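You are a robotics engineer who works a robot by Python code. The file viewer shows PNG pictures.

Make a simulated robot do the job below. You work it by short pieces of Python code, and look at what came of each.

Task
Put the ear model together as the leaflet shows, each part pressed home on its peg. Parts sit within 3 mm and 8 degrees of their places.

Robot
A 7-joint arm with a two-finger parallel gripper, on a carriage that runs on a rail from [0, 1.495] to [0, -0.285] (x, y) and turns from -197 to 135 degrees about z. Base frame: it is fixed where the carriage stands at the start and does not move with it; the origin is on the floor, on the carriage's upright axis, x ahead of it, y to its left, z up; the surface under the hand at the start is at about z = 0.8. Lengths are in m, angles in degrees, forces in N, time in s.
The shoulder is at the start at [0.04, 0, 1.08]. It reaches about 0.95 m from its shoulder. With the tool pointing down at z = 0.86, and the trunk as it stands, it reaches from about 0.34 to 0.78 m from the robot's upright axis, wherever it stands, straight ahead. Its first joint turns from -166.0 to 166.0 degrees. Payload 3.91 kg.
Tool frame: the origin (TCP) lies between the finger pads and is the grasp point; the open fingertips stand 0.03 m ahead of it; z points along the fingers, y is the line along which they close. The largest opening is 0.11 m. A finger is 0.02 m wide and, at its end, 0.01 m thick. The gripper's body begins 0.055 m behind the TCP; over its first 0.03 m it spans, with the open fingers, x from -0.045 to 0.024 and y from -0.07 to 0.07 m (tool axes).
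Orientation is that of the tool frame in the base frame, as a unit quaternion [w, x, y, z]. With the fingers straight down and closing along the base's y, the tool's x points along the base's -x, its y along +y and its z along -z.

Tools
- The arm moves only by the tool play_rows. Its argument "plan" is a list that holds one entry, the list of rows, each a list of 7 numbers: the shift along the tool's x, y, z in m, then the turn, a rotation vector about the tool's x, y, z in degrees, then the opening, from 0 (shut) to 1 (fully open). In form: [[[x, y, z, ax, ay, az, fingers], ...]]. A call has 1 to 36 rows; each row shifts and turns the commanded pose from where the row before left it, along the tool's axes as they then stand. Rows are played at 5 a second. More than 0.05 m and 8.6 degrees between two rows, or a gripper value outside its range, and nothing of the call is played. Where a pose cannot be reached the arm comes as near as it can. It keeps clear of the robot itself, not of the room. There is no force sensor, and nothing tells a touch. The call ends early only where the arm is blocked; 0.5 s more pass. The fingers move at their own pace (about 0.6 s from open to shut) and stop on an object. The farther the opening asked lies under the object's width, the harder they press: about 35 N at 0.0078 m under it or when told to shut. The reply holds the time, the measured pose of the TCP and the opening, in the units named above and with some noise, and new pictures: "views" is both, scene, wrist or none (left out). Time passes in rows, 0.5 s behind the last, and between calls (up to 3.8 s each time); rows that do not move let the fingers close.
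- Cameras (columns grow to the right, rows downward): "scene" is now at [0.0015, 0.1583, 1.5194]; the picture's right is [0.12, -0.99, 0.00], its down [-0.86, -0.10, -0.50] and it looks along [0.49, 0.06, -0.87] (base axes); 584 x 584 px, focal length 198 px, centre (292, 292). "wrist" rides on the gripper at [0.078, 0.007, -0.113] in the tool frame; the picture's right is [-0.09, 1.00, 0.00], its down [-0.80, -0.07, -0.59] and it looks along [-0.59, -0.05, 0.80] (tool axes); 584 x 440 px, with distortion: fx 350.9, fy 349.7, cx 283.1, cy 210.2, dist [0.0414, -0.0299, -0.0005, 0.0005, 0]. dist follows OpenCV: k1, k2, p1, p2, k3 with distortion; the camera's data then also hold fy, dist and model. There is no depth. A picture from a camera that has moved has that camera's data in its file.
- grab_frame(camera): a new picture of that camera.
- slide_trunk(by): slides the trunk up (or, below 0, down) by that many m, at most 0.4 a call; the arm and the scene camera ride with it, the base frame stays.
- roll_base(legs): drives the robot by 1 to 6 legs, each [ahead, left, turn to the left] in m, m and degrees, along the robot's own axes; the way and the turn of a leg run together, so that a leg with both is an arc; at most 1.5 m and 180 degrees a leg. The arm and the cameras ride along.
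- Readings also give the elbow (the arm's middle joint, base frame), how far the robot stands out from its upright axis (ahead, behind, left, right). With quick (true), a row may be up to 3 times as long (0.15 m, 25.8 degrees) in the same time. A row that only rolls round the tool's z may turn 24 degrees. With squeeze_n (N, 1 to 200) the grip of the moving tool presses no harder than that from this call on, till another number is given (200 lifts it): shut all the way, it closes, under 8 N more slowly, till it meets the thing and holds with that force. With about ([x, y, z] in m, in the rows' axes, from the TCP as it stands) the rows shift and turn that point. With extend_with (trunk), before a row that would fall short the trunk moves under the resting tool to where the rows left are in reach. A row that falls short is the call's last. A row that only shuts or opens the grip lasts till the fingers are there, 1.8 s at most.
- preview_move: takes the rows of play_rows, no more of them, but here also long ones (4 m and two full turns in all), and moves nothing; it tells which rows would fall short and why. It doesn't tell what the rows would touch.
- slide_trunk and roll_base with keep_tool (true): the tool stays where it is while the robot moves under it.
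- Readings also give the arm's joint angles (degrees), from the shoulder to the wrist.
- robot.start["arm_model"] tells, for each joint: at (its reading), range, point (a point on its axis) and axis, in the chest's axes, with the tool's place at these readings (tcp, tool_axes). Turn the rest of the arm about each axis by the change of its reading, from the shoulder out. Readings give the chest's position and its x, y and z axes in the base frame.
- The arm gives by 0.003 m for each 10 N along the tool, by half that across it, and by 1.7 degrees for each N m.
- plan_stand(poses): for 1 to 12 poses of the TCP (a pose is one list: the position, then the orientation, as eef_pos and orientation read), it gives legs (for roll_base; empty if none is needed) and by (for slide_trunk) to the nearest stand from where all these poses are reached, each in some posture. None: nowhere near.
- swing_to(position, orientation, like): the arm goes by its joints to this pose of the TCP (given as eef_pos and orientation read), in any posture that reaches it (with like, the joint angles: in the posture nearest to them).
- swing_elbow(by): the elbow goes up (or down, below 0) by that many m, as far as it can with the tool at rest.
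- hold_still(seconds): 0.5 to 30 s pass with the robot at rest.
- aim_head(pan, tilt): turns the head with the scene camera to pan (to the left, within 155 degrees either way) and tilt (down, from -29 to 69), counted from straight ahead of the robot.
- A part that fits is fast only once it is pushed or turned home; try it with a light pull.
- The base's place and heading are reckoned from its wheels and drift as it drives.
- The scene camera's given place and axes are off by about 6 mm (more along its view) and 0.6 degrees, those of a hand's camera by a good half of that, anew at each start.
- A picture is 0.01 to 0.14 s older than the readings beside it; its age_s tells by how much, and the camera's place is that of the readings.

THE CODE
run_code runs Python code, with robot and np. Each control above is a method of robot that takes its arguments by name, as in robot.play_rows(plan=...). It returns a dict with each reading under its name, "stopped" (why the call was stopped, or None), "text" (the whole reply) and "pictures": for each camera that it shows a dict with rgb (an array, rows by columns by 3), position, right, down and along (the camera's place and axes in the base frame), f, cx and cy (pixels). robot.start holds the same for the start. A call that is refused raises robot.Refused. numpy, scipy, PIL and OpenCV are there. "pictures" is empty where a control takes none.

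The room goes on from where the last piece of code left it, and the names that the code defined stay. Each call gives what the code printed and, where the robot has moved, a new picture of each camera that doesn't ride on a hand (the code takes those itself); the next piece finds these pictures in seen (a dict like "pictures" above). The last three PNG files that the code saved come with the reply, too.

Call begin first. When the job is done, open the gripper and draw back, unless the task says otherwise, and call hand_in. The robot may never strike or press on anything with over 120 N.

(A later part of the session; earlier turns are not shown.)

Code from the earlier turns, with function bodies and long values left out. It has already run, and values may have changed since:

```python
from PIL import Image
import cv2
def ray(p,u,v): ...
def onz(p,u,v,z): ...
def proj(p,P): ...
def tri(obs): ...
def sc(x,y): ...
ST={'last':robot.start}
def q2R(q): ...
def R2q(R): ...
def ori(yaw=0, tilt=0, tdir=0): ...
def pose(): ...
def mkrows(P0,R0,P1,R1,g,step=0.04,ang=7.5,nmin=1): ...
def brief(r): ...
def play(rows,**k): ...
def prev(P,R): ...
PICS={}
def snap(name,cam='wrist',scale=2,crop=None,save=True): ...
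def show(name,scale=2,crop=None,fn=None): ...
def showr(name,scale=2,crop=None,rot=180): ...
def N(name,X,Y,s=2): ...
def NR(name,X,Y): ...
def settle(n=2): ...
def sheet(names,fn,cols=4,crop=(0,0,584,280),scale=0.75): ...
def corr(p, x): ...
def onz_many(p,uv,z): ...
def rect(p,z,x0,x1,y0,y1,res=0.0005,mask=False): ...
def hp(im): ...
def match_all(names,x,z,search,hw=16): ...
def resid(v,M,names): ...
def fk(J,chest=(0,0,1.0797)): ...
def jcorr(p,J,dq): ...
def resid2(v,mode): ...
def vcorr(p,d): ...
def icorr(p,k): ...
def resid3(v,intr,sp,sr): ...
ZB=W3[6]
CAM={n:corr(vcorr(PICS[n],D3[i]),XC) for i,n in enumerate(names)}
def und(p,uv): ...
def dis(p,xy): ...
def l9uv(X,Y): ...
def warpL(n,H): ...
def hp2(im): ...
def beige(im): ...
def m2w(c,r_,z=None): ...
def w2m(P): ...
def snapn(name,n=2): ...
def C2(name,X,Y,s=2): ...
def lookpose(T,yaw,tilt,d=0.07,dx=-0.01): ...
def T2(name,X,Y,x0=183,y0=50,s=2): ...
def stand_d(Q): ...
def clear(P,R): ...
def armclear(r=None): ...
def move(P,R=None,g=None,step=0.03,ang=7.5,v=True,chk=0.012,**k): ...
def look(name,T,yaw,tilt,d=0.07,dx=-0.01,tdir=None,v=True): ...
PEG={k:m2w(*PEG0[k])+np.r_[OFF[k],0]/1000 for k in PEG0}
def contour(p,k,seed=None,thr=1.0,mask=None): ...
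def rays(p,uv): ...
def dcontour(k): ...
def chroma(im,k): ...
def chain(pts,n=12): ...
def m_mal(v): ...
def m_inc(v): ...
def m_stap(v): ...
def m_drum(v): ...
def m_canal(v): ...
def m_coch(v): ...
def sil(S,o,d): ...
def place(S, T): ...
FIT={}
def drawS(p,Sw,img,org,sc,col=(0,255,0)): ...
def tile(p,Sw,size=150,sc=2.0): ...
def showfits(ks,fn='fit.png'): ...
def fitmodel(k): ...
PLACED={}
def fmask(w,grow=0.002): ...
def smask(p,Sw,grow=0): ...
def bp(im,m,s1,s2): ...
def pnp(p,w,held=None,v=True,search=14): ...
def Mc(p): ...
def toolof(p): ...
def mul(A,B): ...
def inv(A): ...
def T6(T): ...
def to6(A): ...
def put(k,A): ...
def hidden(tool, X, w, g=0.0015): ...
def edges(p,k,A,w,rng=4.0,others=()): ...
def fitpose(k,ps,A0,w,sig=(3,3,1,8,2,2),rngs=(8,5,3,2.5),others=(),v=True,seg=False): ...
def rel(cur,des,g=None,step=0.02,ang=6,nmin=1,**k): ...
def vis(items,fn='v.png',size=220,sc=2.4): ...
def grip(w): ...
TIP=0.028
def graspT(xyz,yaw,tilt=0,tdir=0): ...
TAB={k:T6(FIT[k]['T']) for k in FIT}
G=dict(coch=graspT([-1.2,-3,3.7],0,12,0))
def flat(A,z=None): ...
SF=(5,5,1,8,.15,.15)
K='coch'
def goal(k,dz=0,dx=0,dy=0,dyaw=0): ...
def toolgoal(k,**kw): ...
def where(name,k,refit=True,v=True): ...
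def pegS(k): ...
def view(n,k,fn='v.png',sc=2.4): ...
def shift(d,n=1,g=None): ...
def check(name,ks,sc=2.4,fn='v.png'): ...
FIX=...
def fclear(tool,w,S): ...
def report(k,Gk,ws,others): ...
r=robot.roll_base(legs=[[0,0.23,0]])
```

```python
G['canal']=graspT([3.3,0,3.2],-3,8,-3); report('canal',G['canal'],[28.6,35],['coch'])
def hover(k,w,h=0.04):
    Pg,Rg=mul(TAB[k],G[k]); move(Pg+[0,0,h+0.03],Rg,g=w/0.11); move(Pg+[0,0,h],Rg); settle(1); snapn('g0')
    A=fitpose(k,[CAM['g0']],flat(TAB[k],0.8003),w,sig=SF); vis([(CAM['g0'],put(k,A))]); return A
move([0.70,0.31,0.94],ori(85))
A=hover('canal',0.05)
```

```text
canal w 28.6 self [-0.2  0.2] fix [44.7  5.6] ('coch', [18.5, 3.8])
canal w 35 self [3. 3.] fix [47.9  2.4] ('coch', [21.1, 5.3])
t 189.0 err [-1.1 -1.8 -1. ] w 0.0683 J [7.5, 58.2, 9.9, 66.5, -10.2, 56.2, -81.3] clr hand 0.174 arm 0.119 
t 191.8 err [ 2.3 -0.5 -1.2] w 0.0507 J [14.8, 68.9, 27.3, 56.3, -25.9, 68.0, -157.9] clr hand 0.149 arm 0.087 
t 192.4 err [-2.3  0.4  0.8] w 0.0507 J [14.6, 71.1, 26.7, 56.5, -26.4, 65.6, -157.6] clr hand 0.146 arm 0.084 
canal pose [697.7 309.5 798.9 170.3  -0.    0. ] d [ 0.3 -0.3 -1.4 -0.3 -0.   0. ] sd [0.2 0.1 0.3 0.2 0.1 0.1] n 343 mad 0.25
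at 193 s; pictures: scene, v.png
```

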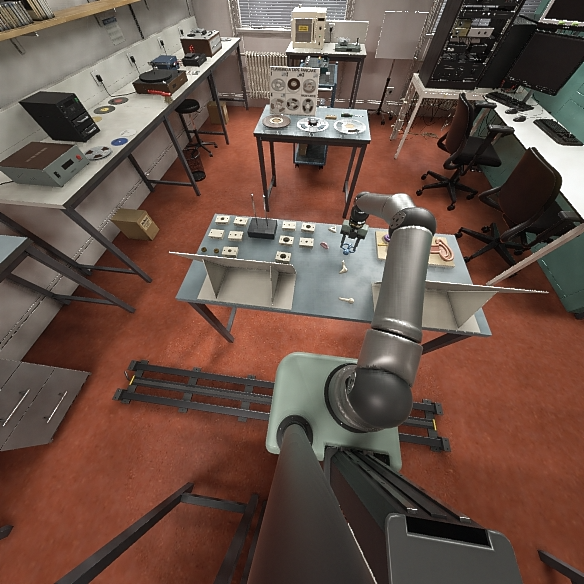

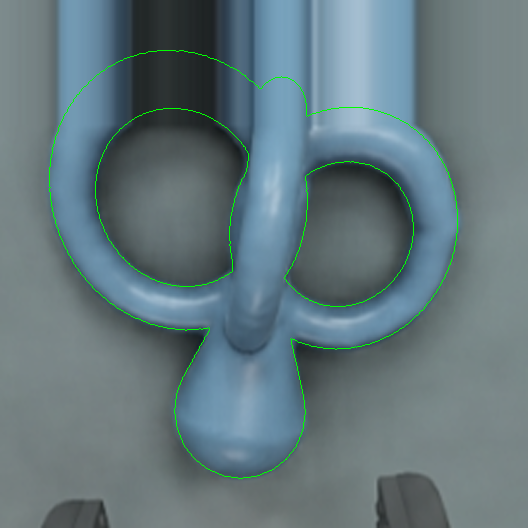

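```python
def descend(k,A,w,h=0.012):
    des=mul(flat(A),G[k]); rel(toolof(CAM['g0']),(des[0]+[0,0,h],des[1]),g=w/0.11,step=0.01); settle(1); snapn('g2')
    A=fitpose(k,[CAM['g2']],flat(A,0.8003),w,sig=SF); print('tool in part',to6(mul(inv(A),toolof(CAM['g2'])))[:3].round(1),'want',(G[k][0]*1000).round(1),'tcp z',pose()[0][2],toolof(CAM['g2'])[0][2].round(4))
    rel(toolof(CAM['g2']),mul(flat(A),G[k]),step=0.004); settle(1); snapn('g3')
    A=fitpose(k,[CAM['g3']],flat(A,0.8003),w,sig=SF); print('tool in part',to6(mul(inv(A),toolof(CAM['g3'])))[:3].round(1),'tcp z',pose()[0][2],toolof(CAM['g3'])[0][2].round(4))
    return A
def closelift(k,A3,w1,h=40):
    grip(w1); r=grip(0.0); w=r['gripper_width']; snapn('g4')
    pre=mul(toolof(CAM['g4']),mul(inv(toolof(CAM['g3'])),A3))
    A4=fitpose(k,[CAM['g4']],pre,w,sig=(3,3,.5,8,1.5,1.5))
    shift([0,0,h],5); snapn('g5')
    pre=mul(toolof(CAM['g5']),mul(inv(toolof(CAM['g4'])),A4))
    A5=fitpose(k,[CAM['g5']],pre,w,sig=(2,2,.5,4,1.5,1.5)); print(ST['last']['gripper_width'])
    vis([(CAM['g3'],put(k,A3)),(CAM['g4'],put(k,A4)),(CAM['g5'],put(k,A5))],size=220,sc=2.4)
    return mul(inv(toolof(CAM['g5'])),A5)
K='canal'; A3=descend(K,A,0.038); vis([(CAM['g2'],put(K,mul(toolof(CAM['g2']),mul(inv(toolof(CAM['g2'])),A3)))),(CAM['g3'],put(K,A3))],size=240)
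```

```text
canal pose [699.1 309.3 799.8 170.8   0.    0. ] d [ 1.4 -0.1 -0.5  0.5  0.   0. ] sd [0.1 0.1 0.2 0.2 0.1 0.1] n 461 mad 0.21
tool in part [-0.3 -0.3 42.6] want [-0.6  0.2 30.9] tcp z 0.8428 0.8423
canal pose [698.5 310.  800.4 170.7  -0.    0. ] d [-0.6  0.7  0.1 -0.2 -0.   0. ] sd [0.1 0.1 0.2 0.2 0.1 0.1] n 502 mad 0.21
tool in part [-1.   0.5 31.5] tcp z 0.8315 0.8319
at 195 s; pictures: scene, v.png
```

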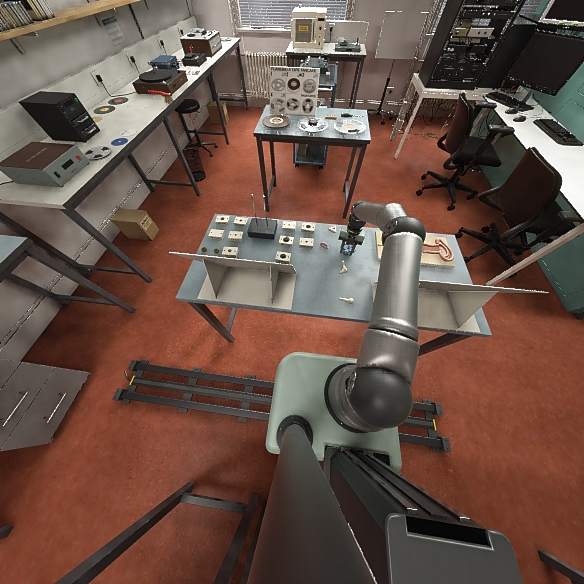

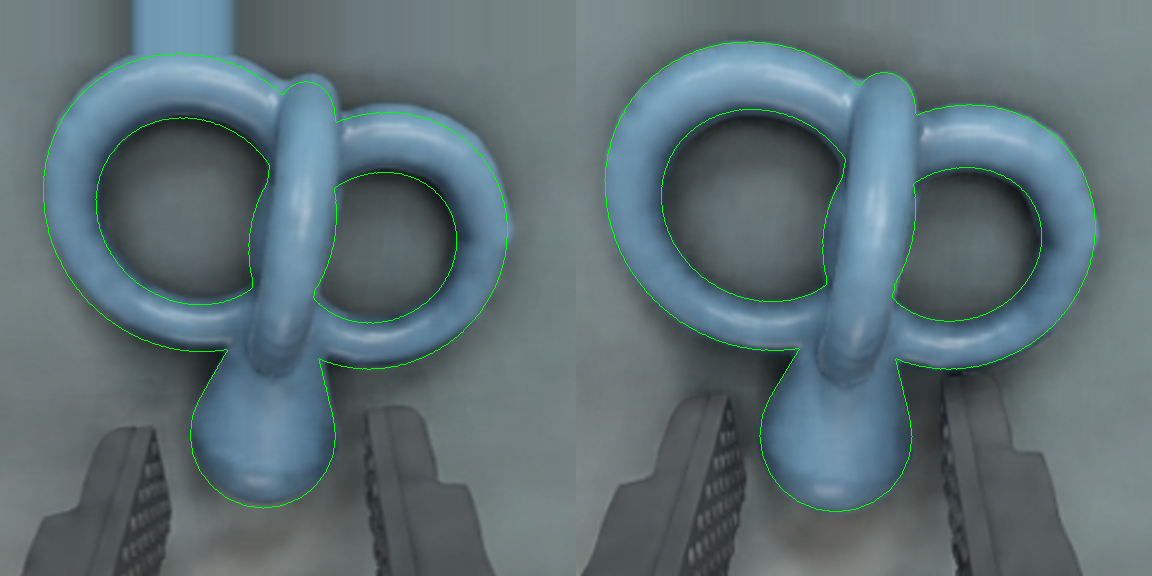

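```python
HAND=closelift(K,A3,0.029); print(to6(inv(HAND))[:3])
```

```text
grip 0.0294
grip 0.0282
canal pose [697.6 308.3 800.1 171.2  -0.3   0. ] d [ 0.1 -0.6  0.1  0.5 -0.1  0.1] sd [0.1 0.1 0.2 0.2 0.4 0.4] n 461 mad 0.17
canal pose [699.3 309.  840.8 170.8   0.1  -0.3] d [ 0.2  0.1  0.5 -0.4  0.4 -0.5] sd [0.1 0.1 0.2 0.2 0.4 0.4] n 490 mad 0.24
0.0282
[-0.7394 -0.056  30.8435]
at 200 s; pictures: scene, v.png
```

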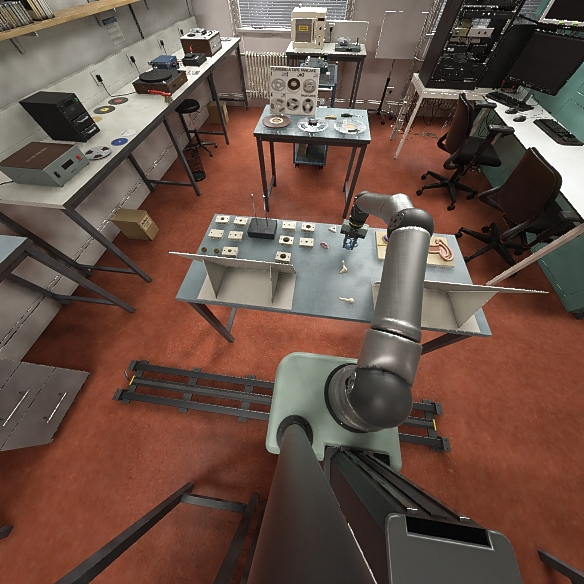

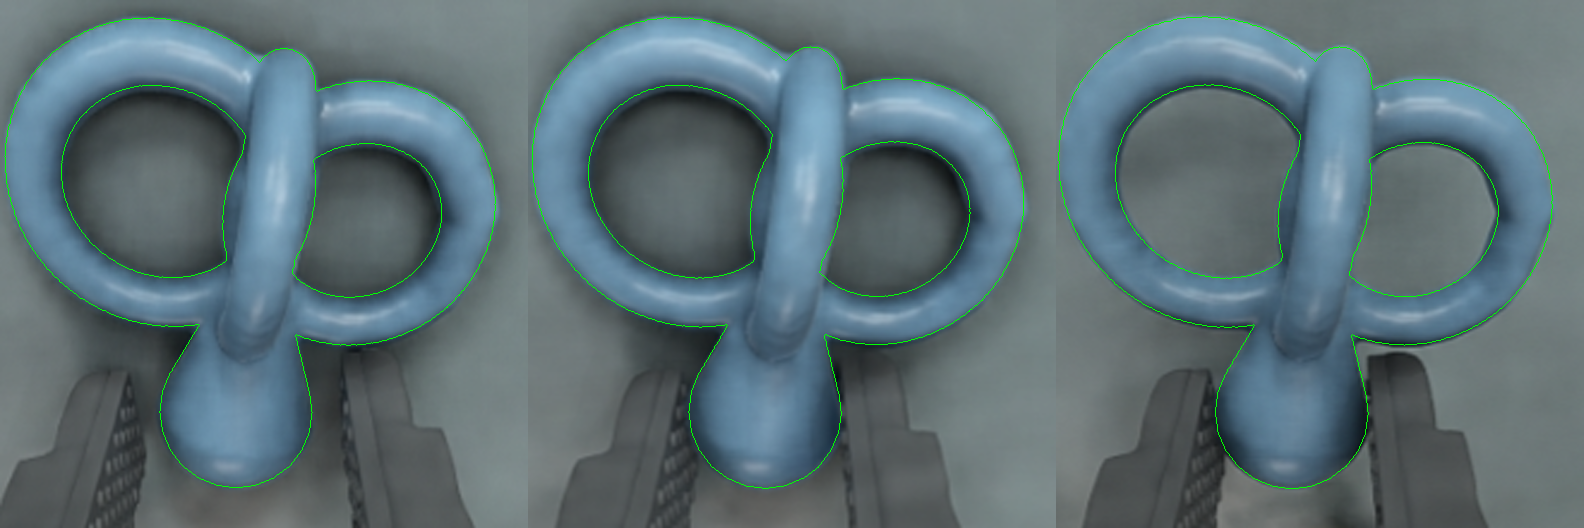

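```python
def roll_to(y):
    r=robot.roll_base(legs=[[0,float(y-ST['last']['robot x, y, heading'][1]),0]]); ST['last']=r; print('base',r['robot x, y, heading'],r['stopped'],'arm %.3f'%armclear())
Pt,Rt=toolgoal(K,dz=45)
move([0.70,0.32,0.92],ori(150)); move([0.70,0.33,0.93],ori(80)); move([0.72,0.33,0.93],Rt)
roll_to(0.07)
move(Pt,Rt); r=robot.swing_elbow(by=0.03); ST['last']=r
tl=where('h0',K)
rel(tl,toolgoal(K,dz=20)); settle(1); tl=where('h1',K); view('h1',K)
```

```text
t 201.0 err [ 0.2  1.3 -0.2] w 0.0282 J [13.4, 61.7, 23.2, 66.4, -24.4, 56.6, -137.6] clr hand 0.149 arm 0.104 
t 203.4 err [ 0.7 -0.6  0.4] w 0.0282 J [5.0, 58.9, 8.8, 66.4, -9.6, 55.5, -74.8] clr hand 0.159 arm 0.122 
t 206.3 err [-0.2 -1.5 -0.5] w 0.0282 J [-5.1, 57.6, -10.0, 69.8, 11.9, 45.3, -4.4] clr hand 0.186 arm 0.137 
base [0.0008, 0.0668, 0.3] None arm 0.080
t 208.9 err [ 0.  -0.9  1.2] w 0.0282 J [-4.2, 66.8, -10.0, 55.9, 11.7, 49.9, -3.0] clr hand 0.159 arm 0.054 
pnp shift [ 1.46 -0.54  0.83] rot [-0.06 -0.02 -0.01] n 22879 ncc 0.90 sd [0.17 0.19 0.12]
h0 part-goal (rigid) [-0.2 -2.  46.3  0.3 -0.4  0.1] w 0.0282 arm 0.054
   refit [-0.  -2.  46.2  0.4 -0.9  0. ]
pnp shift [-0.37 -1.33  0.84] rot [ 0.07 -0.06 -0.02] n 20056 ncc 0.94 sd [0.15 0.19 0.13]
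h1 part-goal (rigid) [ 0.4  0.5 20.6 -0.2  0.1 -0.2] w 0.0282 arm 0.048
   refit [ 0.4  0.5 20.9 -0.2 -0.8 -0.7]
at 210 s; pictures: scene, v.png
```

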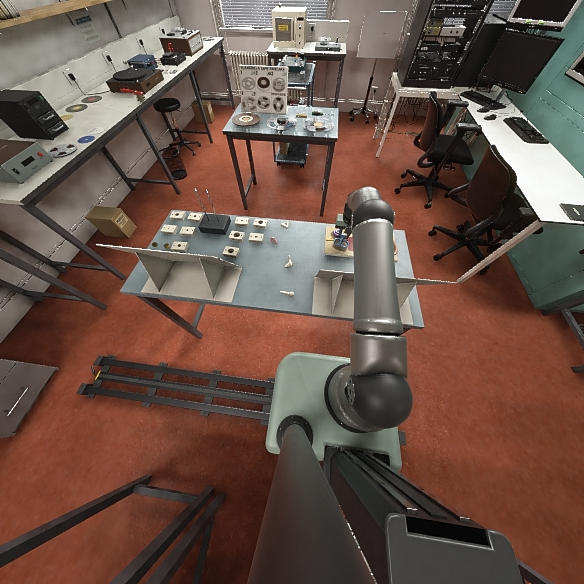

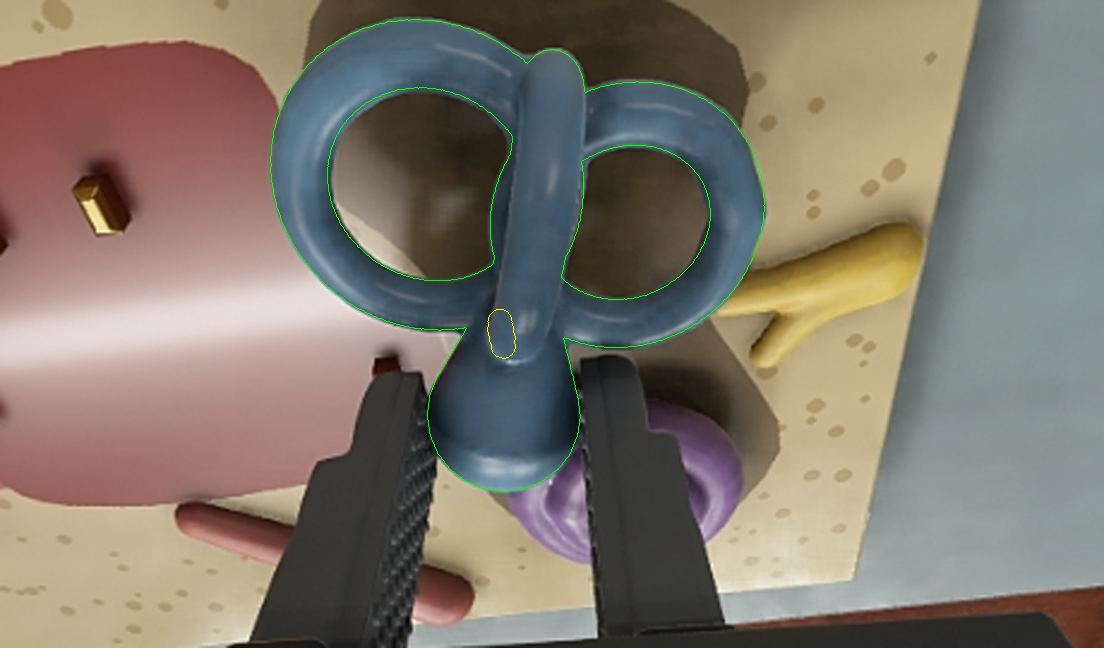

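```python
def pegB(k): return np.array([[PEG[k][0]*1000+dx,PEG[k][1]*1000+dy,ZB*1000+dz,1.0] for dx in np.linspace(-3.6,3.6,5) for dy in(-1.6,1.6) for dz in(1,3,5.4)])
for dz in (0,2,3,4): print(dz,[fclear(toolgoal(K,dz=dz),w,pegB('stap')) for w in(28.3,34)])
rel(tl,toolgoal(K,dz=9),step=0.005); settle(1); tl=where('h2',K)
rel(tl,toolgoal(K,dz=8),step=0.005); settle(1); tl=where('h3',K)
shift([0,0,-2.5],3); tl=where('h4',K,v=False)
shift([0,0,-2],3); tl=where('h4',K,v=False)
view('h4',K)
```

```text
0 [array([-1., 37.]), array([-1. , 39.9])]
2 [array([-1. , 37.1]), array([-1. , 39.9])]
3 [array([-0.2, 37.1]), array([-0.2, 40. ])]
4 [array([ 0.8, 37.2]), array([ 0.8, 40. ])]
pnp shift [0.13 0.37 0.24] rot [ 0.03 -0.03  0.06] n 17659 ncc 0.94 sd [0.15 0.18 0.15]
h2 part-goal (rigid) [ 0.6  0.5  8.8 -0.2  0.1  0.3] w 0.0282 arm 0.044
   refit [ 0.5  0.6  9.1 -0.2 -0.4 -0.1]
pnp shift [-0.12 -0.46  0.88] rot [-0.01  0.05  0.05] n 17822 ncc 0.94 sd [0.14 0.18 0.16]
h3 part-goal (rigid) [-0.5 -0.7  7.5  0.3  0.1 -0.3] w 0.0282 arm 0.045
   refit [-0.6 -0.6  7.9  0.3 -0.1 -0.6]
h4 part-goal (rigid) [-0.3 -0.6  5.1  0.3  0.1 -0.3] w 0.0282 arm 0.044
   refit [-0.4 -0.5  5.7  0.4 -0.1 -0.7]
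h4 part-goal (rigid) [-0.3 -0.1  4.   0.3  0.1 -0.3] w 0.0282 arm 0.043
   refit [-0.4 -0.1  4.5  0.3  0.2 -0.7]
at 215 s; pictures: scene, v.png
```

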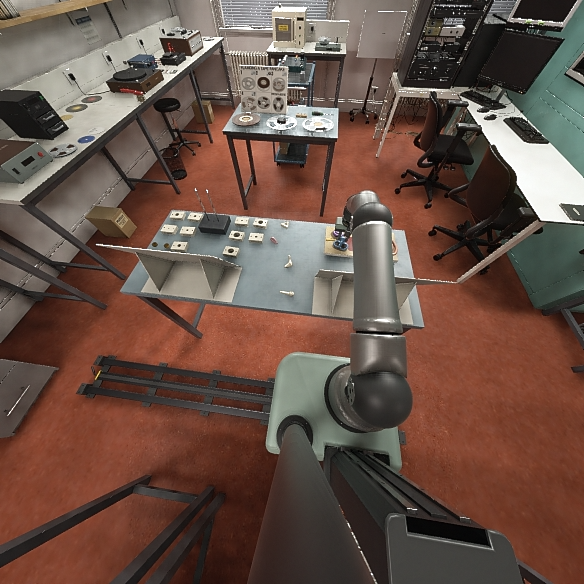

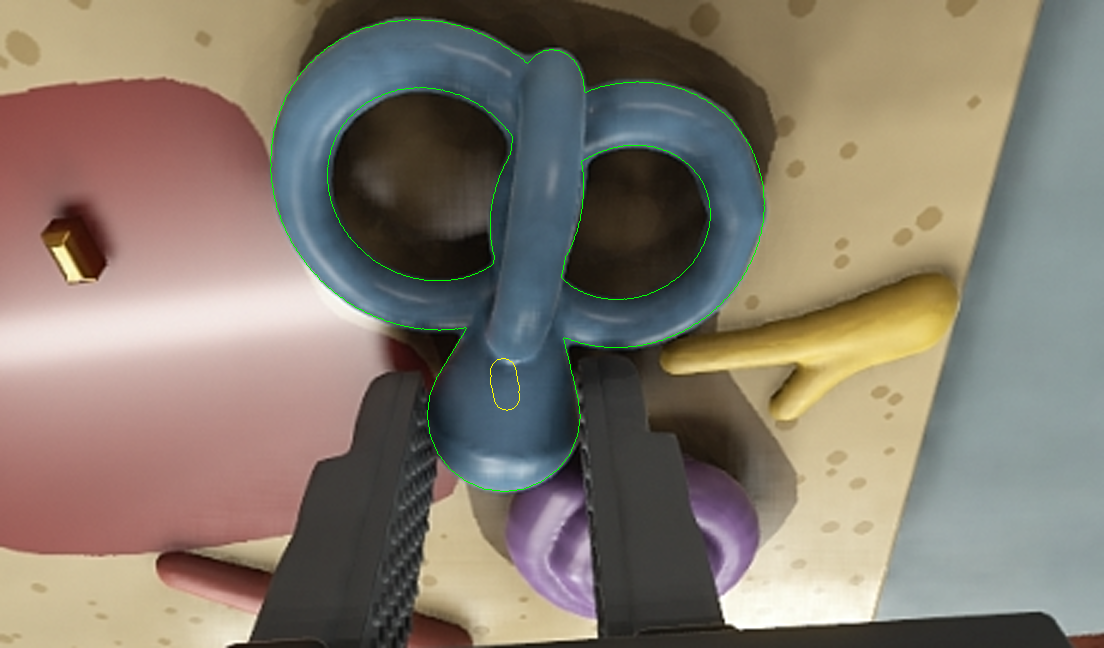

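```python
shift([0,0.4,-1.2],2); tl=where('h4',K,v=False)
view('h4',K)
```

```text
h4 part-goal (rigid) [-0.3 -0.1  3.8  0.3 -0.1 -0.3] w 0.0282 arm 0.043
   refit [-0.3 -0.1  4.4  0.3  0.2 -0.8]
at 216 s; pictures: scene, v.png
```

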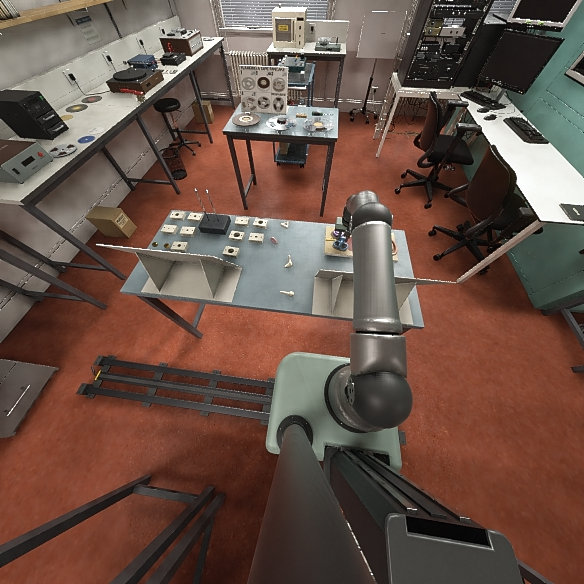

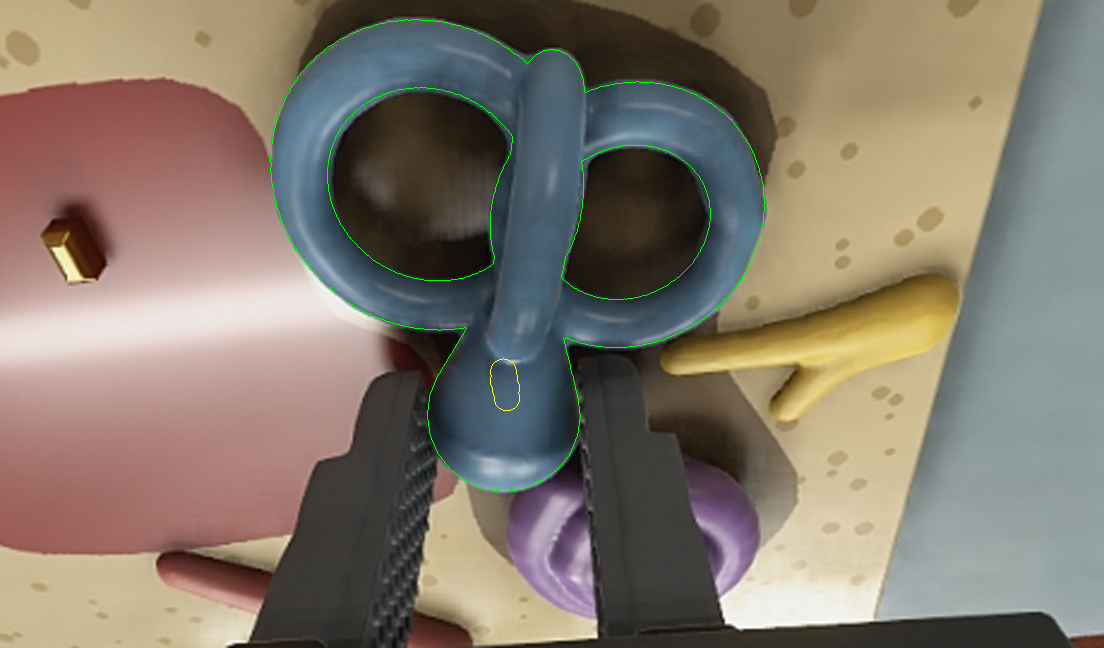

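```python
shift([0,0,2.2],2); tl=where('h4',K,v=False)
grip(0.034); PLACED['canal']=np.r_[PEG['canal']*1000,0,0,0]
snapn('h5'); check('h5',['canal'],fn='v0.png')
shift([0,0,30],4); snapn('h7'); check('h7',['canal','coch'])
```

```text
h4 part-goal (rigid) [-0.3 -0.1  3.9  0.3  0.1 -0.3] w 0.0282 arm 0.043
   refit [-0.4 -0.1  4.5  0.3 -0.  -0.7]
grip 0.034
pnp shift [0.49 0.5  0.78] rot [ 0.02 -0.06  0.  ] n 16126 ncc 0.91 sd [0.14 0.18 0.16]
canal off goal [-0.4  0.1 -0.9  0.5 -0.4  0.5]
pnp shift [ 0.39 -0.66  0.01] rot [-0.05  0.01  0.06] n 21674 ncc 0.94 sd [0.16 0.2  0.11]
canal off goal [ 0.1  0.3 -1.2  1.1  1.2  0.7]
coch off goal [-0.1  0.  -0.  -2.3 -0.3  0.6]
at 219 s; pictures: scene, v0.png, v.png
```

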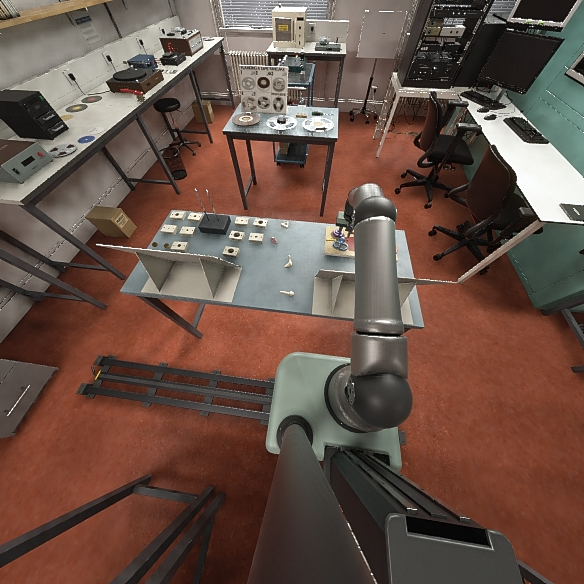

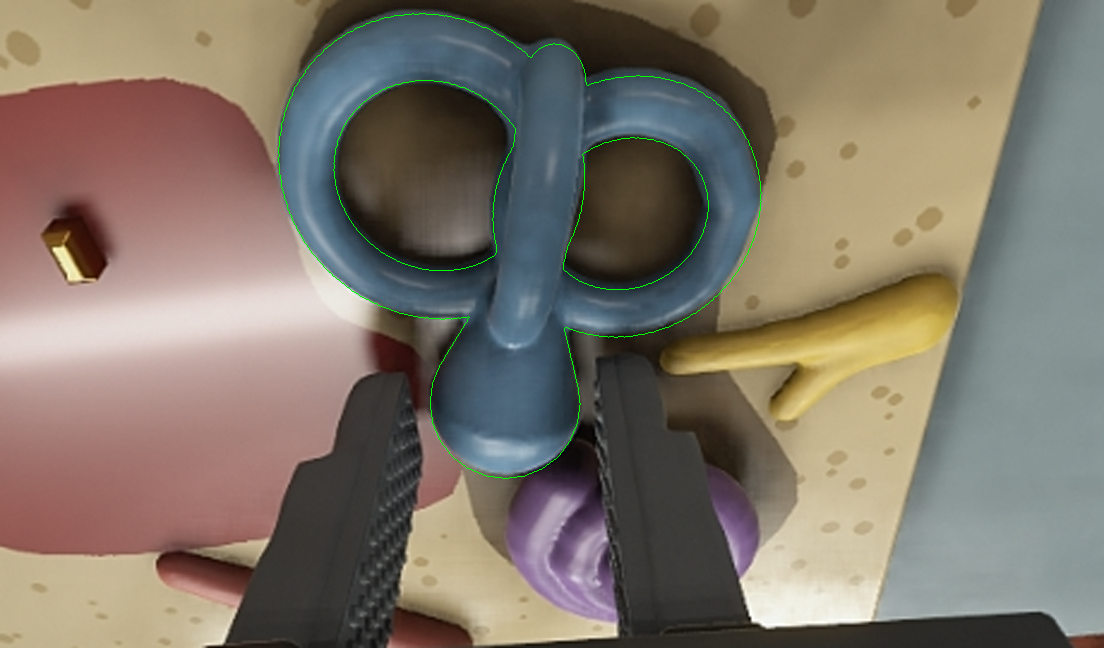

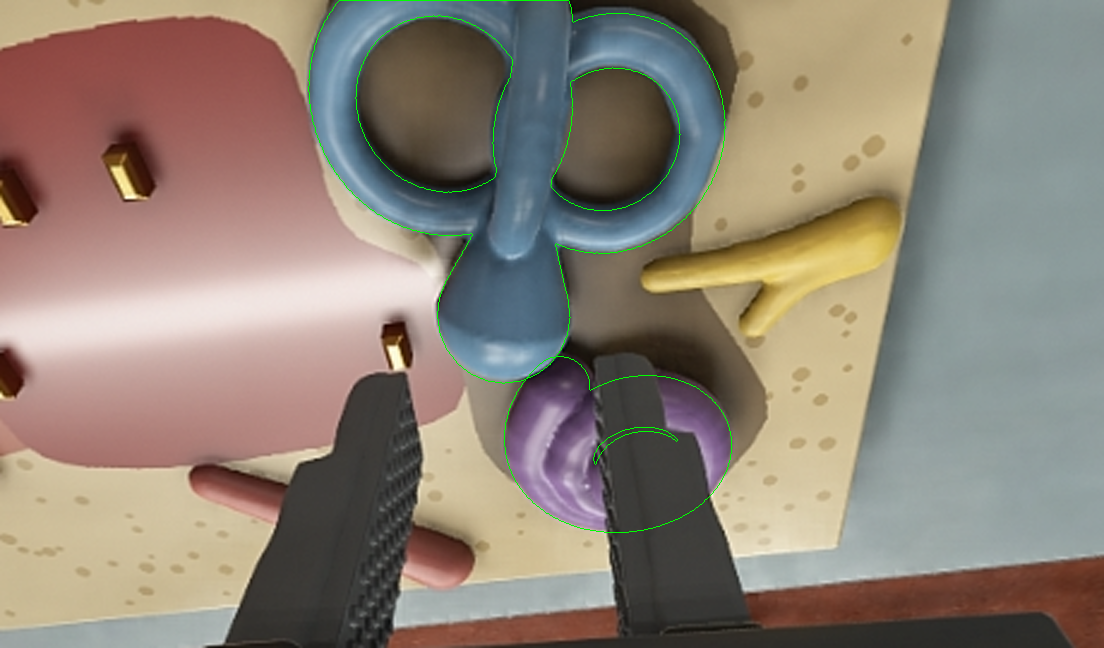

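```python
def cur(name='t',v=False):
    snapn(name); CAM[name]=pnp(CAM[name],ST['last']['gripper_width'],v=v); return toolof(CAM[name])
def tipz(tl,k): return ((tl[0]+tl[1].apply([0,0,TIP])-PEG[k])*1000).round(1)
grip(0.0)
tl=cur(); rel(tl,mul(goal(K),graspT([1.5,0,26],0,8,0)),step=0.005); settle(1); tl=cur(); print(tipz(tl,K))
for i in range(5):
    shift([0,0,-2.3],2); tl=cur(); print(tipz(tl,K),ST['last']['gripper_width'])
settle(2); check('t',['canal'])
shift([0,0,22],4)
```

```text
grip 0.0001
[ 1.1  0.3 26.6]
[ 1.1  0.3 24. ] 0.0001
[ 1.1  0.3 21.8] 0.0001
[ 1.1  0.2 21. ] 0.0001
[ 1.1  0.2 20.9] 0.0001
[ 1.1  0.1 20.9] 0.0001
pnp shift [-0.01  0.   -0.01] rot [-0. -0. -0.] n 23198 ncc 0.93 sd [0.13 0.17 0.13]
canal off goal [-0.3  0.1 -1.1  0.8 -0.2  1.4]
at 228 s; pictures: scene, v.png
```

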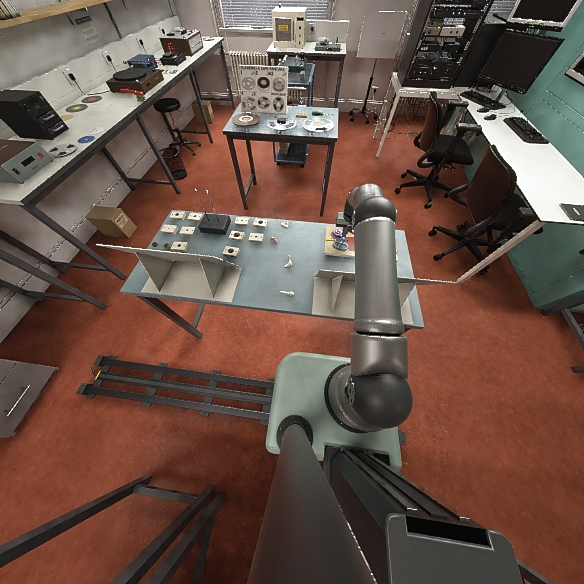

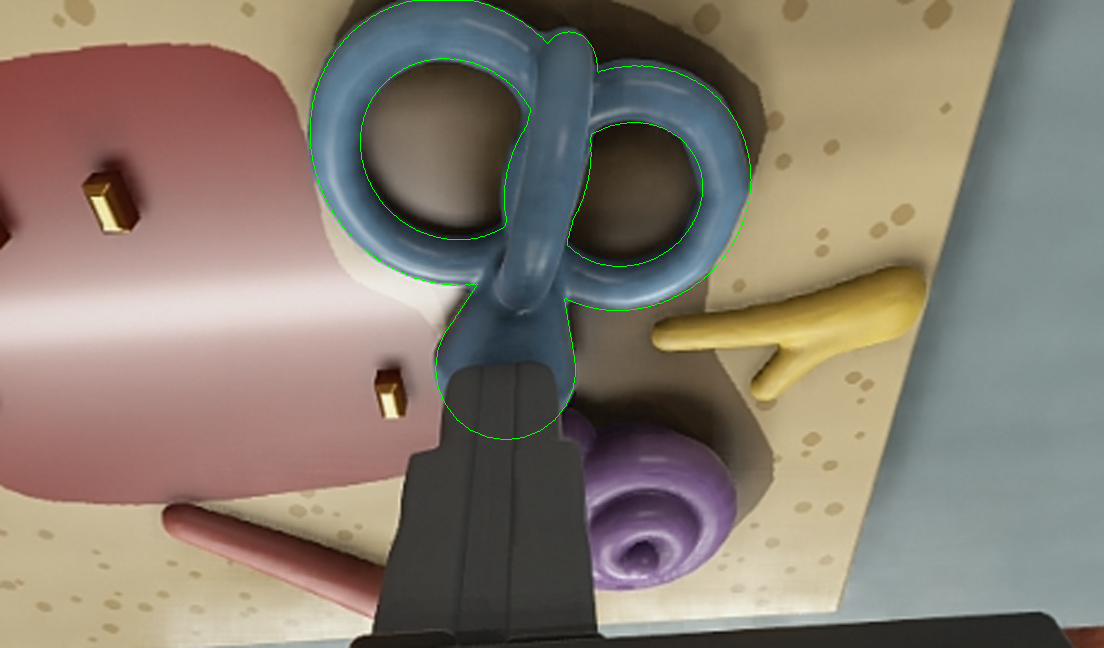

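```python
grip(0.035)
tl=cur(); rel(tl,mul(goal(K),graspT([3.0,0,14],-3,8,-3)),step=0.005); settle(1); tl=cur(); print(tipz(tl,K))
rel(tl,mul(goal(K),graspT([3.0,0,7.8],-3,8,-3)),step=0.003); settle(1); tl=cur(); print(tipz(tl,K))
grip(0.029); grip(0); tl=cur(); print('gripped',tipz(tl,K))
for i in range(3):
    shift([0,0,1.0],1); tl=cur(); print('pull',i+1,tipz(tl,K),ST['last']['eef_pos'],ST['last']['joint angles'])
check('t',['canal'])
shift([0,0,-3],2)
```

```text
grip 0.0352
[ 3.4  0.3 14.1]
[ 3.6 -0.5  7.8]
grip 0.0291
grip 0.0278
gripped [ 3.7 -0.1  7.7]
pull 1 [ 3.6 -0.1  7.7] [0.7574, 0.0687, 0.8566] [-4.0, 71.1, -9.3, 54.1, 11.5, 47.5, -2.1]
pull 2 [ 3.7 -0.1  7.7] [0.7574, 0.0687, 0.8567] [-4.0, 71.1, -9.3, 54.0, 11.5, 47.6, -2.1]
pull 3 [ 3.4 -0.2 10.7] [0.7556, 0.0681, 0.8596] [-4.0, 70.7, -9.3, 54.5, 11.5, 47.4, -2.1]
pnp shift [0.01 0.   0.02] rot [-0.    0.01  0.  ] n 17871 ncc 0.89 sd [0.14 0.18 0.16]
canal off goal [-0.5 -0.1  2.2  0.7 -0.3  0.3]
at 238 s; pictures: scene, v.png
```

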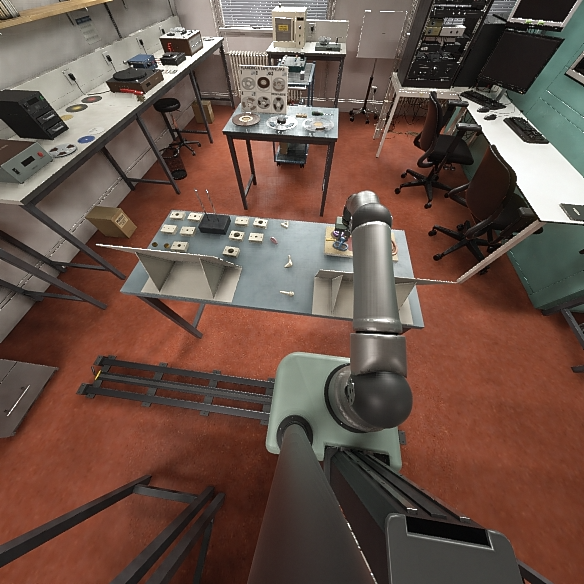

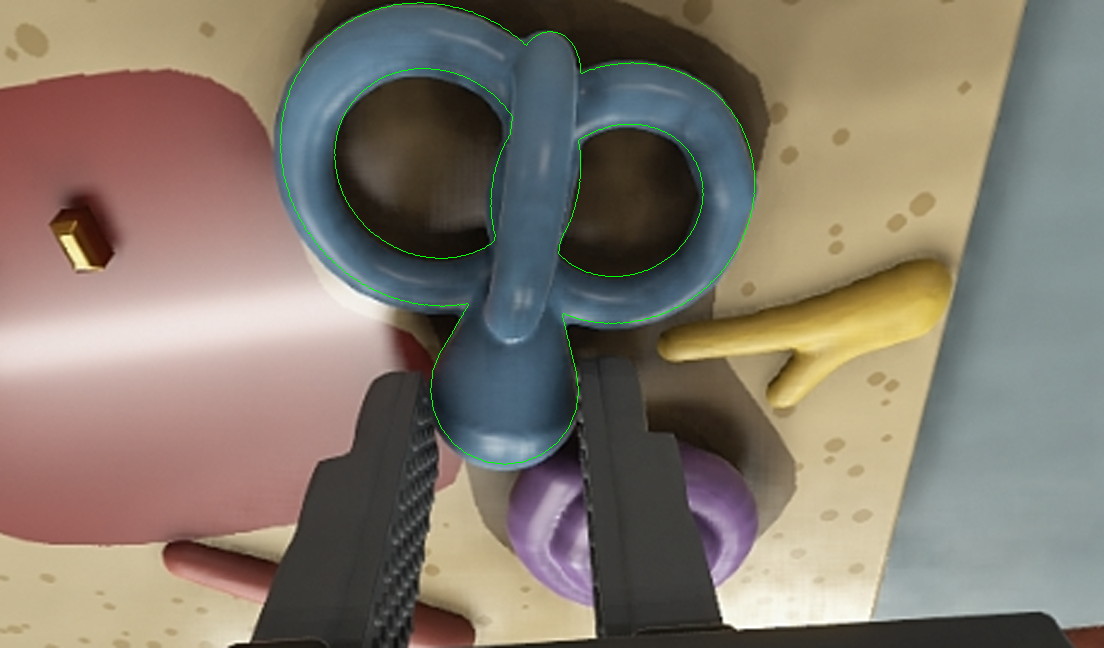

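```python
tl=cur(); print(tipz(tl,K)); grip(0.035); tl=cur(); print('open',tipz(tl,K))
for i in range(3):
    shift([0,0,1.0],1); tl=cur(); print('free',i+1,tipz(tl,K))
shift([0,0,18],3); grip(0)
def presstop(k,xyz,yaw,tilt,tdir,over=6.0):
    tl=cur(); rel(tl,mul(goal(k),graspT([xyz[0],xyz[1],xyz[2]+4],yaw,tilt,tdir)),step=0.005); settle(1); tl=cur(); z=tipz(tl,k); print('above',z)
    shift([0,0,xyz[2]-z[2]],3); tl=cur(); print('touch',tipz(tl,k))
    shift([0,0,-over],4); settle(2); tl=cur(); print('pressed',tipz(tl,k),'cmd z',xyz[2]-over)
    shift([0,0,over+10],4)
presstop(K,(1.5,0,21),0,8,0,6.5)
shift([0,0,20],3,g=0.06/0.11); snapn('h7'); check('h7',['canal','coch'])
```

```text
[ 3.4 -0.3  7.5]
grip 0.0344
open [ 3.4 -0.2  7.5]
free 1 [ 2.7 -0.4  8.1]
free 2 [ 2.8 -0.4  9. ]
free 3 [ 2.8 -0.4 10. ]
grip 0.0
above [ 1.8 -0.2 25.3]
touch [ 1.7 -0.1 21.3]
pressed [ 1.7 -0.1 21. ] cmd z 14.5
pnp shift [-0.12 -0.67  0.26] rot [-0.03 -0.05 -0.01] n 19207 ncc 0.89 sd [0.25 0.29 0.14]
canal off goal [-0.   0.2 -0.9  1.1  1.4  0.6]
coch off goal [-0.6  0.1  0.1 -1.2 -1.2 -0.4]
at 251 s; pictures: scene, v.png
```

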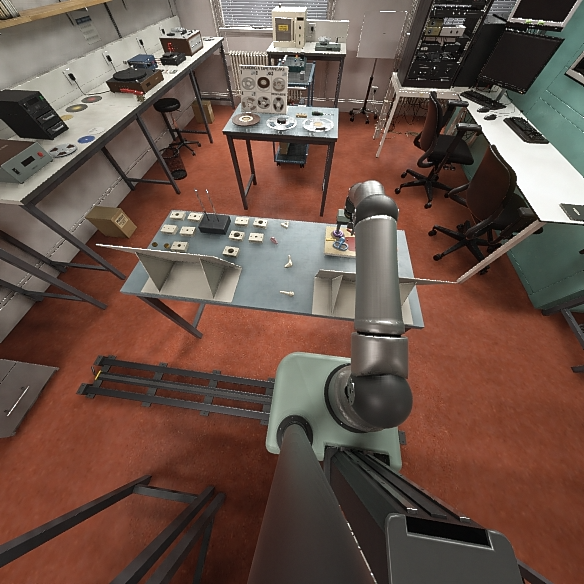

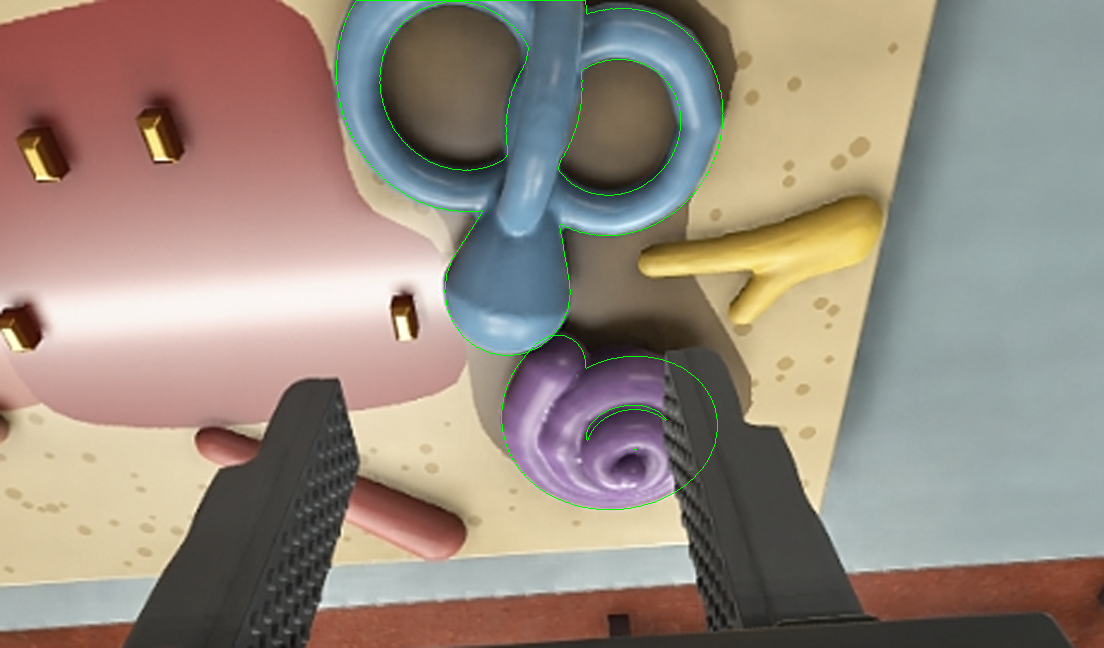

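```python
def pulltest(k,Gk,wopen,w1,pull=1.5,hi=14):
    grip(wopen); des=mul(goal(k),Gk)
    tl=cur(); rel(tl,(des[0]+[0,0,hi/1000],des[1]),step=0.01); settle(1)
    tl=cur(); rel(tl,(des[0]+[0,0,0.005],des[1]),step=0.005); settle(1)
    tl=cur(); rel(tl,des,step=0.003); settle(1)
    grip(w1); grip(0); tl=cur(); z0=tipz(tl,k)
    shift([0,0,pull],2); settle(1); tl=cur(); z1=tipz(tl,k); print('pull',pull,'mm: from',z0,'to',z1)
    shift([0,0,-pull-0.5],1); grip(wopen); shift([0,0,25],4)
pulltest(K,graspT([3.0,0,7.8],-3,8,-3),0.035,0.029,hi=20)
snapn('h7'); check('h7',['canal'])
```

```text
grip 0.0344
grip 0.0292
grip 0.0276
pull 1.5 mm: from [ 3.1 -0.   7.8] to [ 3.1 -0.   7.8]
grip 0.0345
pnp shift [0.33 0.11 0.22] rot [ 0.05 -0.05  0.08] n 20928 ncc 0.93 sd [0.16 0.2  0.12]
canal off goal [ 0.1  0.3 -1.   1.2  1.3  0.6]
at 263 s; pictures: scene, v.png
```

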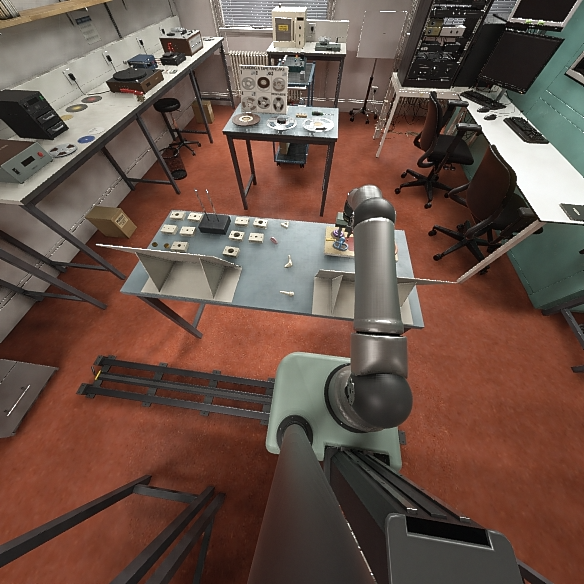

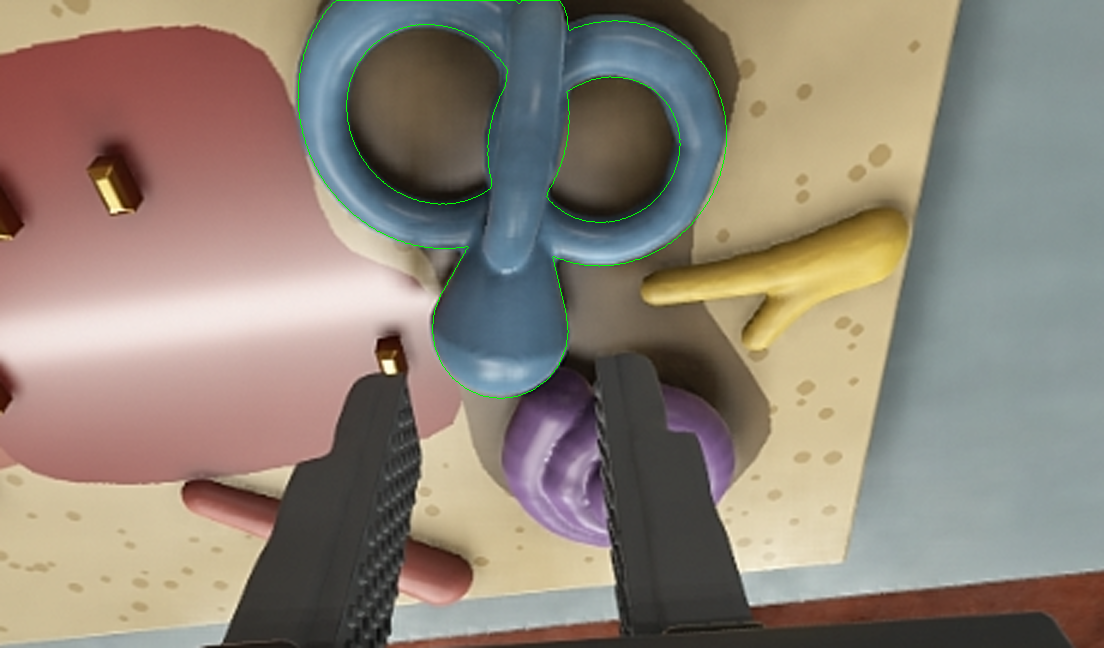

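```python
def elbowclr(tool,by,bz=1.1445):
    w=tool[0]+tool[1].apply([0,0,-0.205]); s=np.array([0.04,by,bz]); D=np.linalg.norm(w-s); a,b=0.3818,0.3624
    if D>a+b: return None
    u=(w-s)/D; up=np.array([0,0,1.])-u[2]*u; up/=np.linalg.norm(up); x=(a*a-b*b+D*D)/2/D; e=s+u*x+up*np.sqrt(a*a-x*x)
    Q=np.vstack([np.linspace(s,e,15)[6:],np.linspace(e,w,15)]); return round(float(stand_d(Q).min()-0.065),3),round(D,3)
print('cochlea ref',elbowclr(mul(goal('coch'),G['coch']),0.1))
PG=lambda ks: np.vstack([pegB(k) for k in ks])
def report(k,Gk,ws,others,dz=0,by=None):
    tl=mul(goal(k,dz=dz),Gk); free=[j for j in PEG if j!=k and j not in others]
    for w in ws: print('  w',w,'self',fclear(tl,w,put(k,goal(k,dz=dz))),'fix',fclear(tl,w,FIX),'pegs',fclear(tl,w,PG(free)) if free else '',*[(j,fclear(tl,w,put(j,goal(j))).tolist()) for j in others])
    print('  elbow',elbowclr(tl,(tl[0]+tl[1].apply([0,0,-.205]))[1] if by is None else by))
for off,tilt,sh,z in[(0,24,4,4.8),(10,22,4,4.6),(12,22,3.5,4.6),(15,8,2,3),(20,8,1,3),(20,0,1,2)]:
    yaw=-90+off; Gk=graspT([sh*np.cos(np.radians(yaw)),sh*np.sin(np.radians(yaw)),z],yaw,tilt,yaw); w=29*np.cos(np.radians(off))+16.9
    print(off,tilt,sh,'pick',elbowclr(mul(TAB['stap'],Gk),0.39),elbowclr(mul(TAB['stap'],Gk),0.39,1.08)); report('stap',Gk,[round(w,1),round(w+4,1)],['coch','canal'])
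```

```text
cochlea ref (0.027, np.float64(0.717))
0 24 4 pick (0.071, np.float64(0.736)) (0.068, np.float64(0.727))
  w 45.9 self [-0.2 -0.5] fix [47.2 22.8] pegs [27.2 70. ] ('coch', [38.7, 9.7]) ('canal', [-2.6, 19.5])
  w 49.9 self [1.8 1.5] fix [47.9 21.1] pegs [26.6 71.9] ('coch', [40.4, 9.7]) ('canal', [-4.0, 21.3])
  elbow (0.009, np.float64(0.733))
10 22 4 pick (0.08, np.float64(0.736)) (0.074, np.float64(0.728))
  w 45.5 self [-0.2 -0.4] fix [52.3 24.9] pegs [23.2 73. ] ('coch', [42.4, 4.3]) ('canal', [1.2, 15.9])
  w 49.5 self [1.8 1.6] fix [53.3 23.5] pegs [21.9 75. ] ('coch', [44.2, 4.3]) ('canal', [0.4, 17.6])
  elbow (0.024, np.float64(0.718))
12 22 3.5 pick (0.083, np.float64(0.735)) (0.074, np.float64(0.726))
  w 45.3 self [-0.2 -0.4] fix [52.7 25.9] pegs [23.1 73.6] ('coch', [42.8, 2.9]) ('canal', [1.6, 14.9])
  w 49.3 self [1.8 1.6] fix [53.8 24.5] pegs [21.7 75.6] ('coch', [44.6, 2.8]) ('canal', [0.9, 16.5])
  elbow (0.026, np.float64(0.715))
15 8 2 pick None None
  w 44.9 self [-0.2 -0.4] fix [55.8 25.6] pegs [22.6 74.4] ('coch', [43.9, 2.4]) ('canal', [2.5, 14.2])
  w 48.9 self [1.8 1.6] fix [56.9 24.4] pegs [21.5 76.4] ('coch', [45.8, 1.7]) ('canal', [1.9, 15.8])
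  elbow (0.023, np.float64(0.723))
20 8 1 pick None None
  w 44.2 self [-0.2 -0.3] fix [56.9 28.8] pegs [21.4 75.5] ('coch', [44.8, -0.5]) ('canal', [4.2, 11.4])
  w 48.2 self [1.8 1.7] fix [58.1 27.7] pegs [20.4 77.5] ('coch', [46.7, -1.5]) ('canal', [3.8, 13.0])
  elbow (0.025, np.float64(0.72))
20 0 1 pick None None
  w 44.2 self [-0.2 -0.3] fix [57.5 26.6] pegs [19.  75.5] ('coch', [45.0, 0.1]) ('canal', [4.6, 12.0])
  w 48.2 self [1.8 1.7] fix [58.7 25.5] pegs [17.9 77.5] ('coch', [46.9, -0.9]) ('canal', [4.2, 13.6])
  elbow (0.015, np.float64(0.731))
at 263 s; pictures: none, as the robot has not moved
```

```python
K='stap'; yaw=-78; sh=4.5
G[K]=graspT([sh*np.cos(np.radians(yaw)),sh*np.sin(np.radians(yaw)),5.0],yaw,23,yaw); report(K,G[K],[45.3,49.3],['coch','canal'])
move([0.72,0.07,0.94],ori(-10,10,0),g=0.06/0.11)
roll_to(0.385)
r=robot.slide_trunk(by=-0.04); ST['last']=r; brief(r)
Pg,Rg=mul(TAB[K],G[K]); print(Pg); prev(Pg,Rg)
A=hover(K,0.06,h=0.03)
```

```text
w 45.3 self [-0.2 -0.4] fix [53.3 25.2] pegs [22.5 73.5] ('coch', [43.2, 3.6]) ('canal', [2.5, 15.3])
  w 49.3 self [1.8 1.6] fix [54.3 23.8] pegs [21.1 75.4] ('coch', [45.0, 3.5]) ('canal', [1.8, 17.0])
  elbow (0.026, np.float64(0.715))
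t 264.1 err [ 2.  -0.4  0.9] w 0.0594 J [-5.8, 56.2, -10.4, 71.0, 12.2, 43.9, 3.0] clr hand 0.161 arm 0.083 
base [-0.0009, 0.3806, 0.3] None arm 0.135
t 267.6 pos [0.7216, 0.3844, 0.9002] q [0.085, 0.088, 0.992, 0.007] w 0.0594 J [-5.7, 56.3, -10.3, 71.0, 12.1, 43.9, 3.1] elb [0.3786, 0.4109, 1.2834] stopped None
[0.8388 0.3847 0.8308]
every row is in reach
t 268.8 err [-0.7  0.6 -0.2] w 0.0594 J [-6.8, 73.2, -15.7, 40.3, 10.4, 45.3, 13.7] clr hand 0.175 arm 0.081 
t 269.4 err [ 0.7 -1.2 -0.9] w 0.0594 J [-6.5, 76.3, -15.5, 38.9, 10.5, 43.5, 14.0] clr hand 0.210 arm 0.072 
stap pose [844.2 381.6 800.6  63.8   0.   -0. ] d [-0.8 -1.5  0.3  0.1  0.  -0. ] sd [0.5 0.2 0.5 0.4 0.1 0.1] n 125 mad 0.11
at 270 s; pictures: scene, v.png
```

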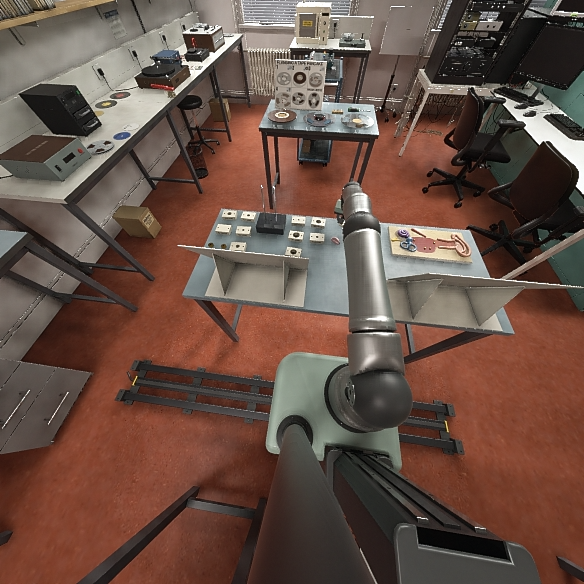

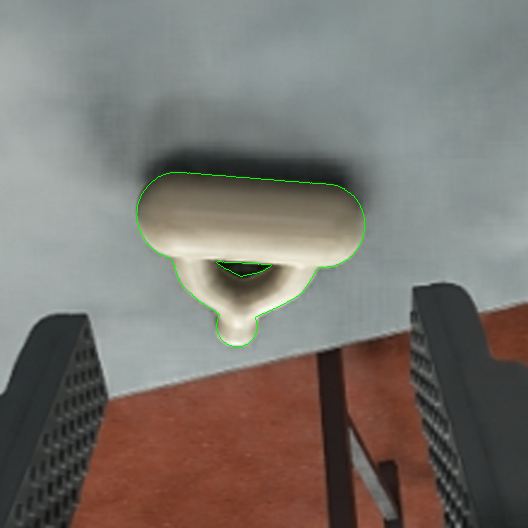

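```python
A3=descend(K,A,0.054); vis([(CAM['g3'],put(K,A3))],size=200,sc=3.5); print(ST['last']['joint angles'],armclear())
```

```text
stap pose [845.4 382.5 800.9  63.8  -0.   -0. ] d [ 1.2  0.9  0.6  0.1 -0.  -0. ] sd [0.5 0.2 0.4 0.4 0.1 0.1] n 128 mad 0.11
tool in part [-0.8  6.3 43.6] want [-1.3  6.3 30.8] tcp z 0.8437 0.8445
stap pose [843.2 383.  798.7  63.7   0.   -0. ] d [-2.3  0.5 -1.6 -0.1  0.  -0. ] sd [0.5 0.2 0.4 0.4 0.1 0.1] n 128 mad 0.14
tool in part [-1.6  5.6 31.3] tcp z 0.8316 0.83
[-6.1, 79.4, -15.1, 37.0, 10.6, 42.2, 14.2] 0.06655124476796115
at 272 s; pictures: scene, v.png
```

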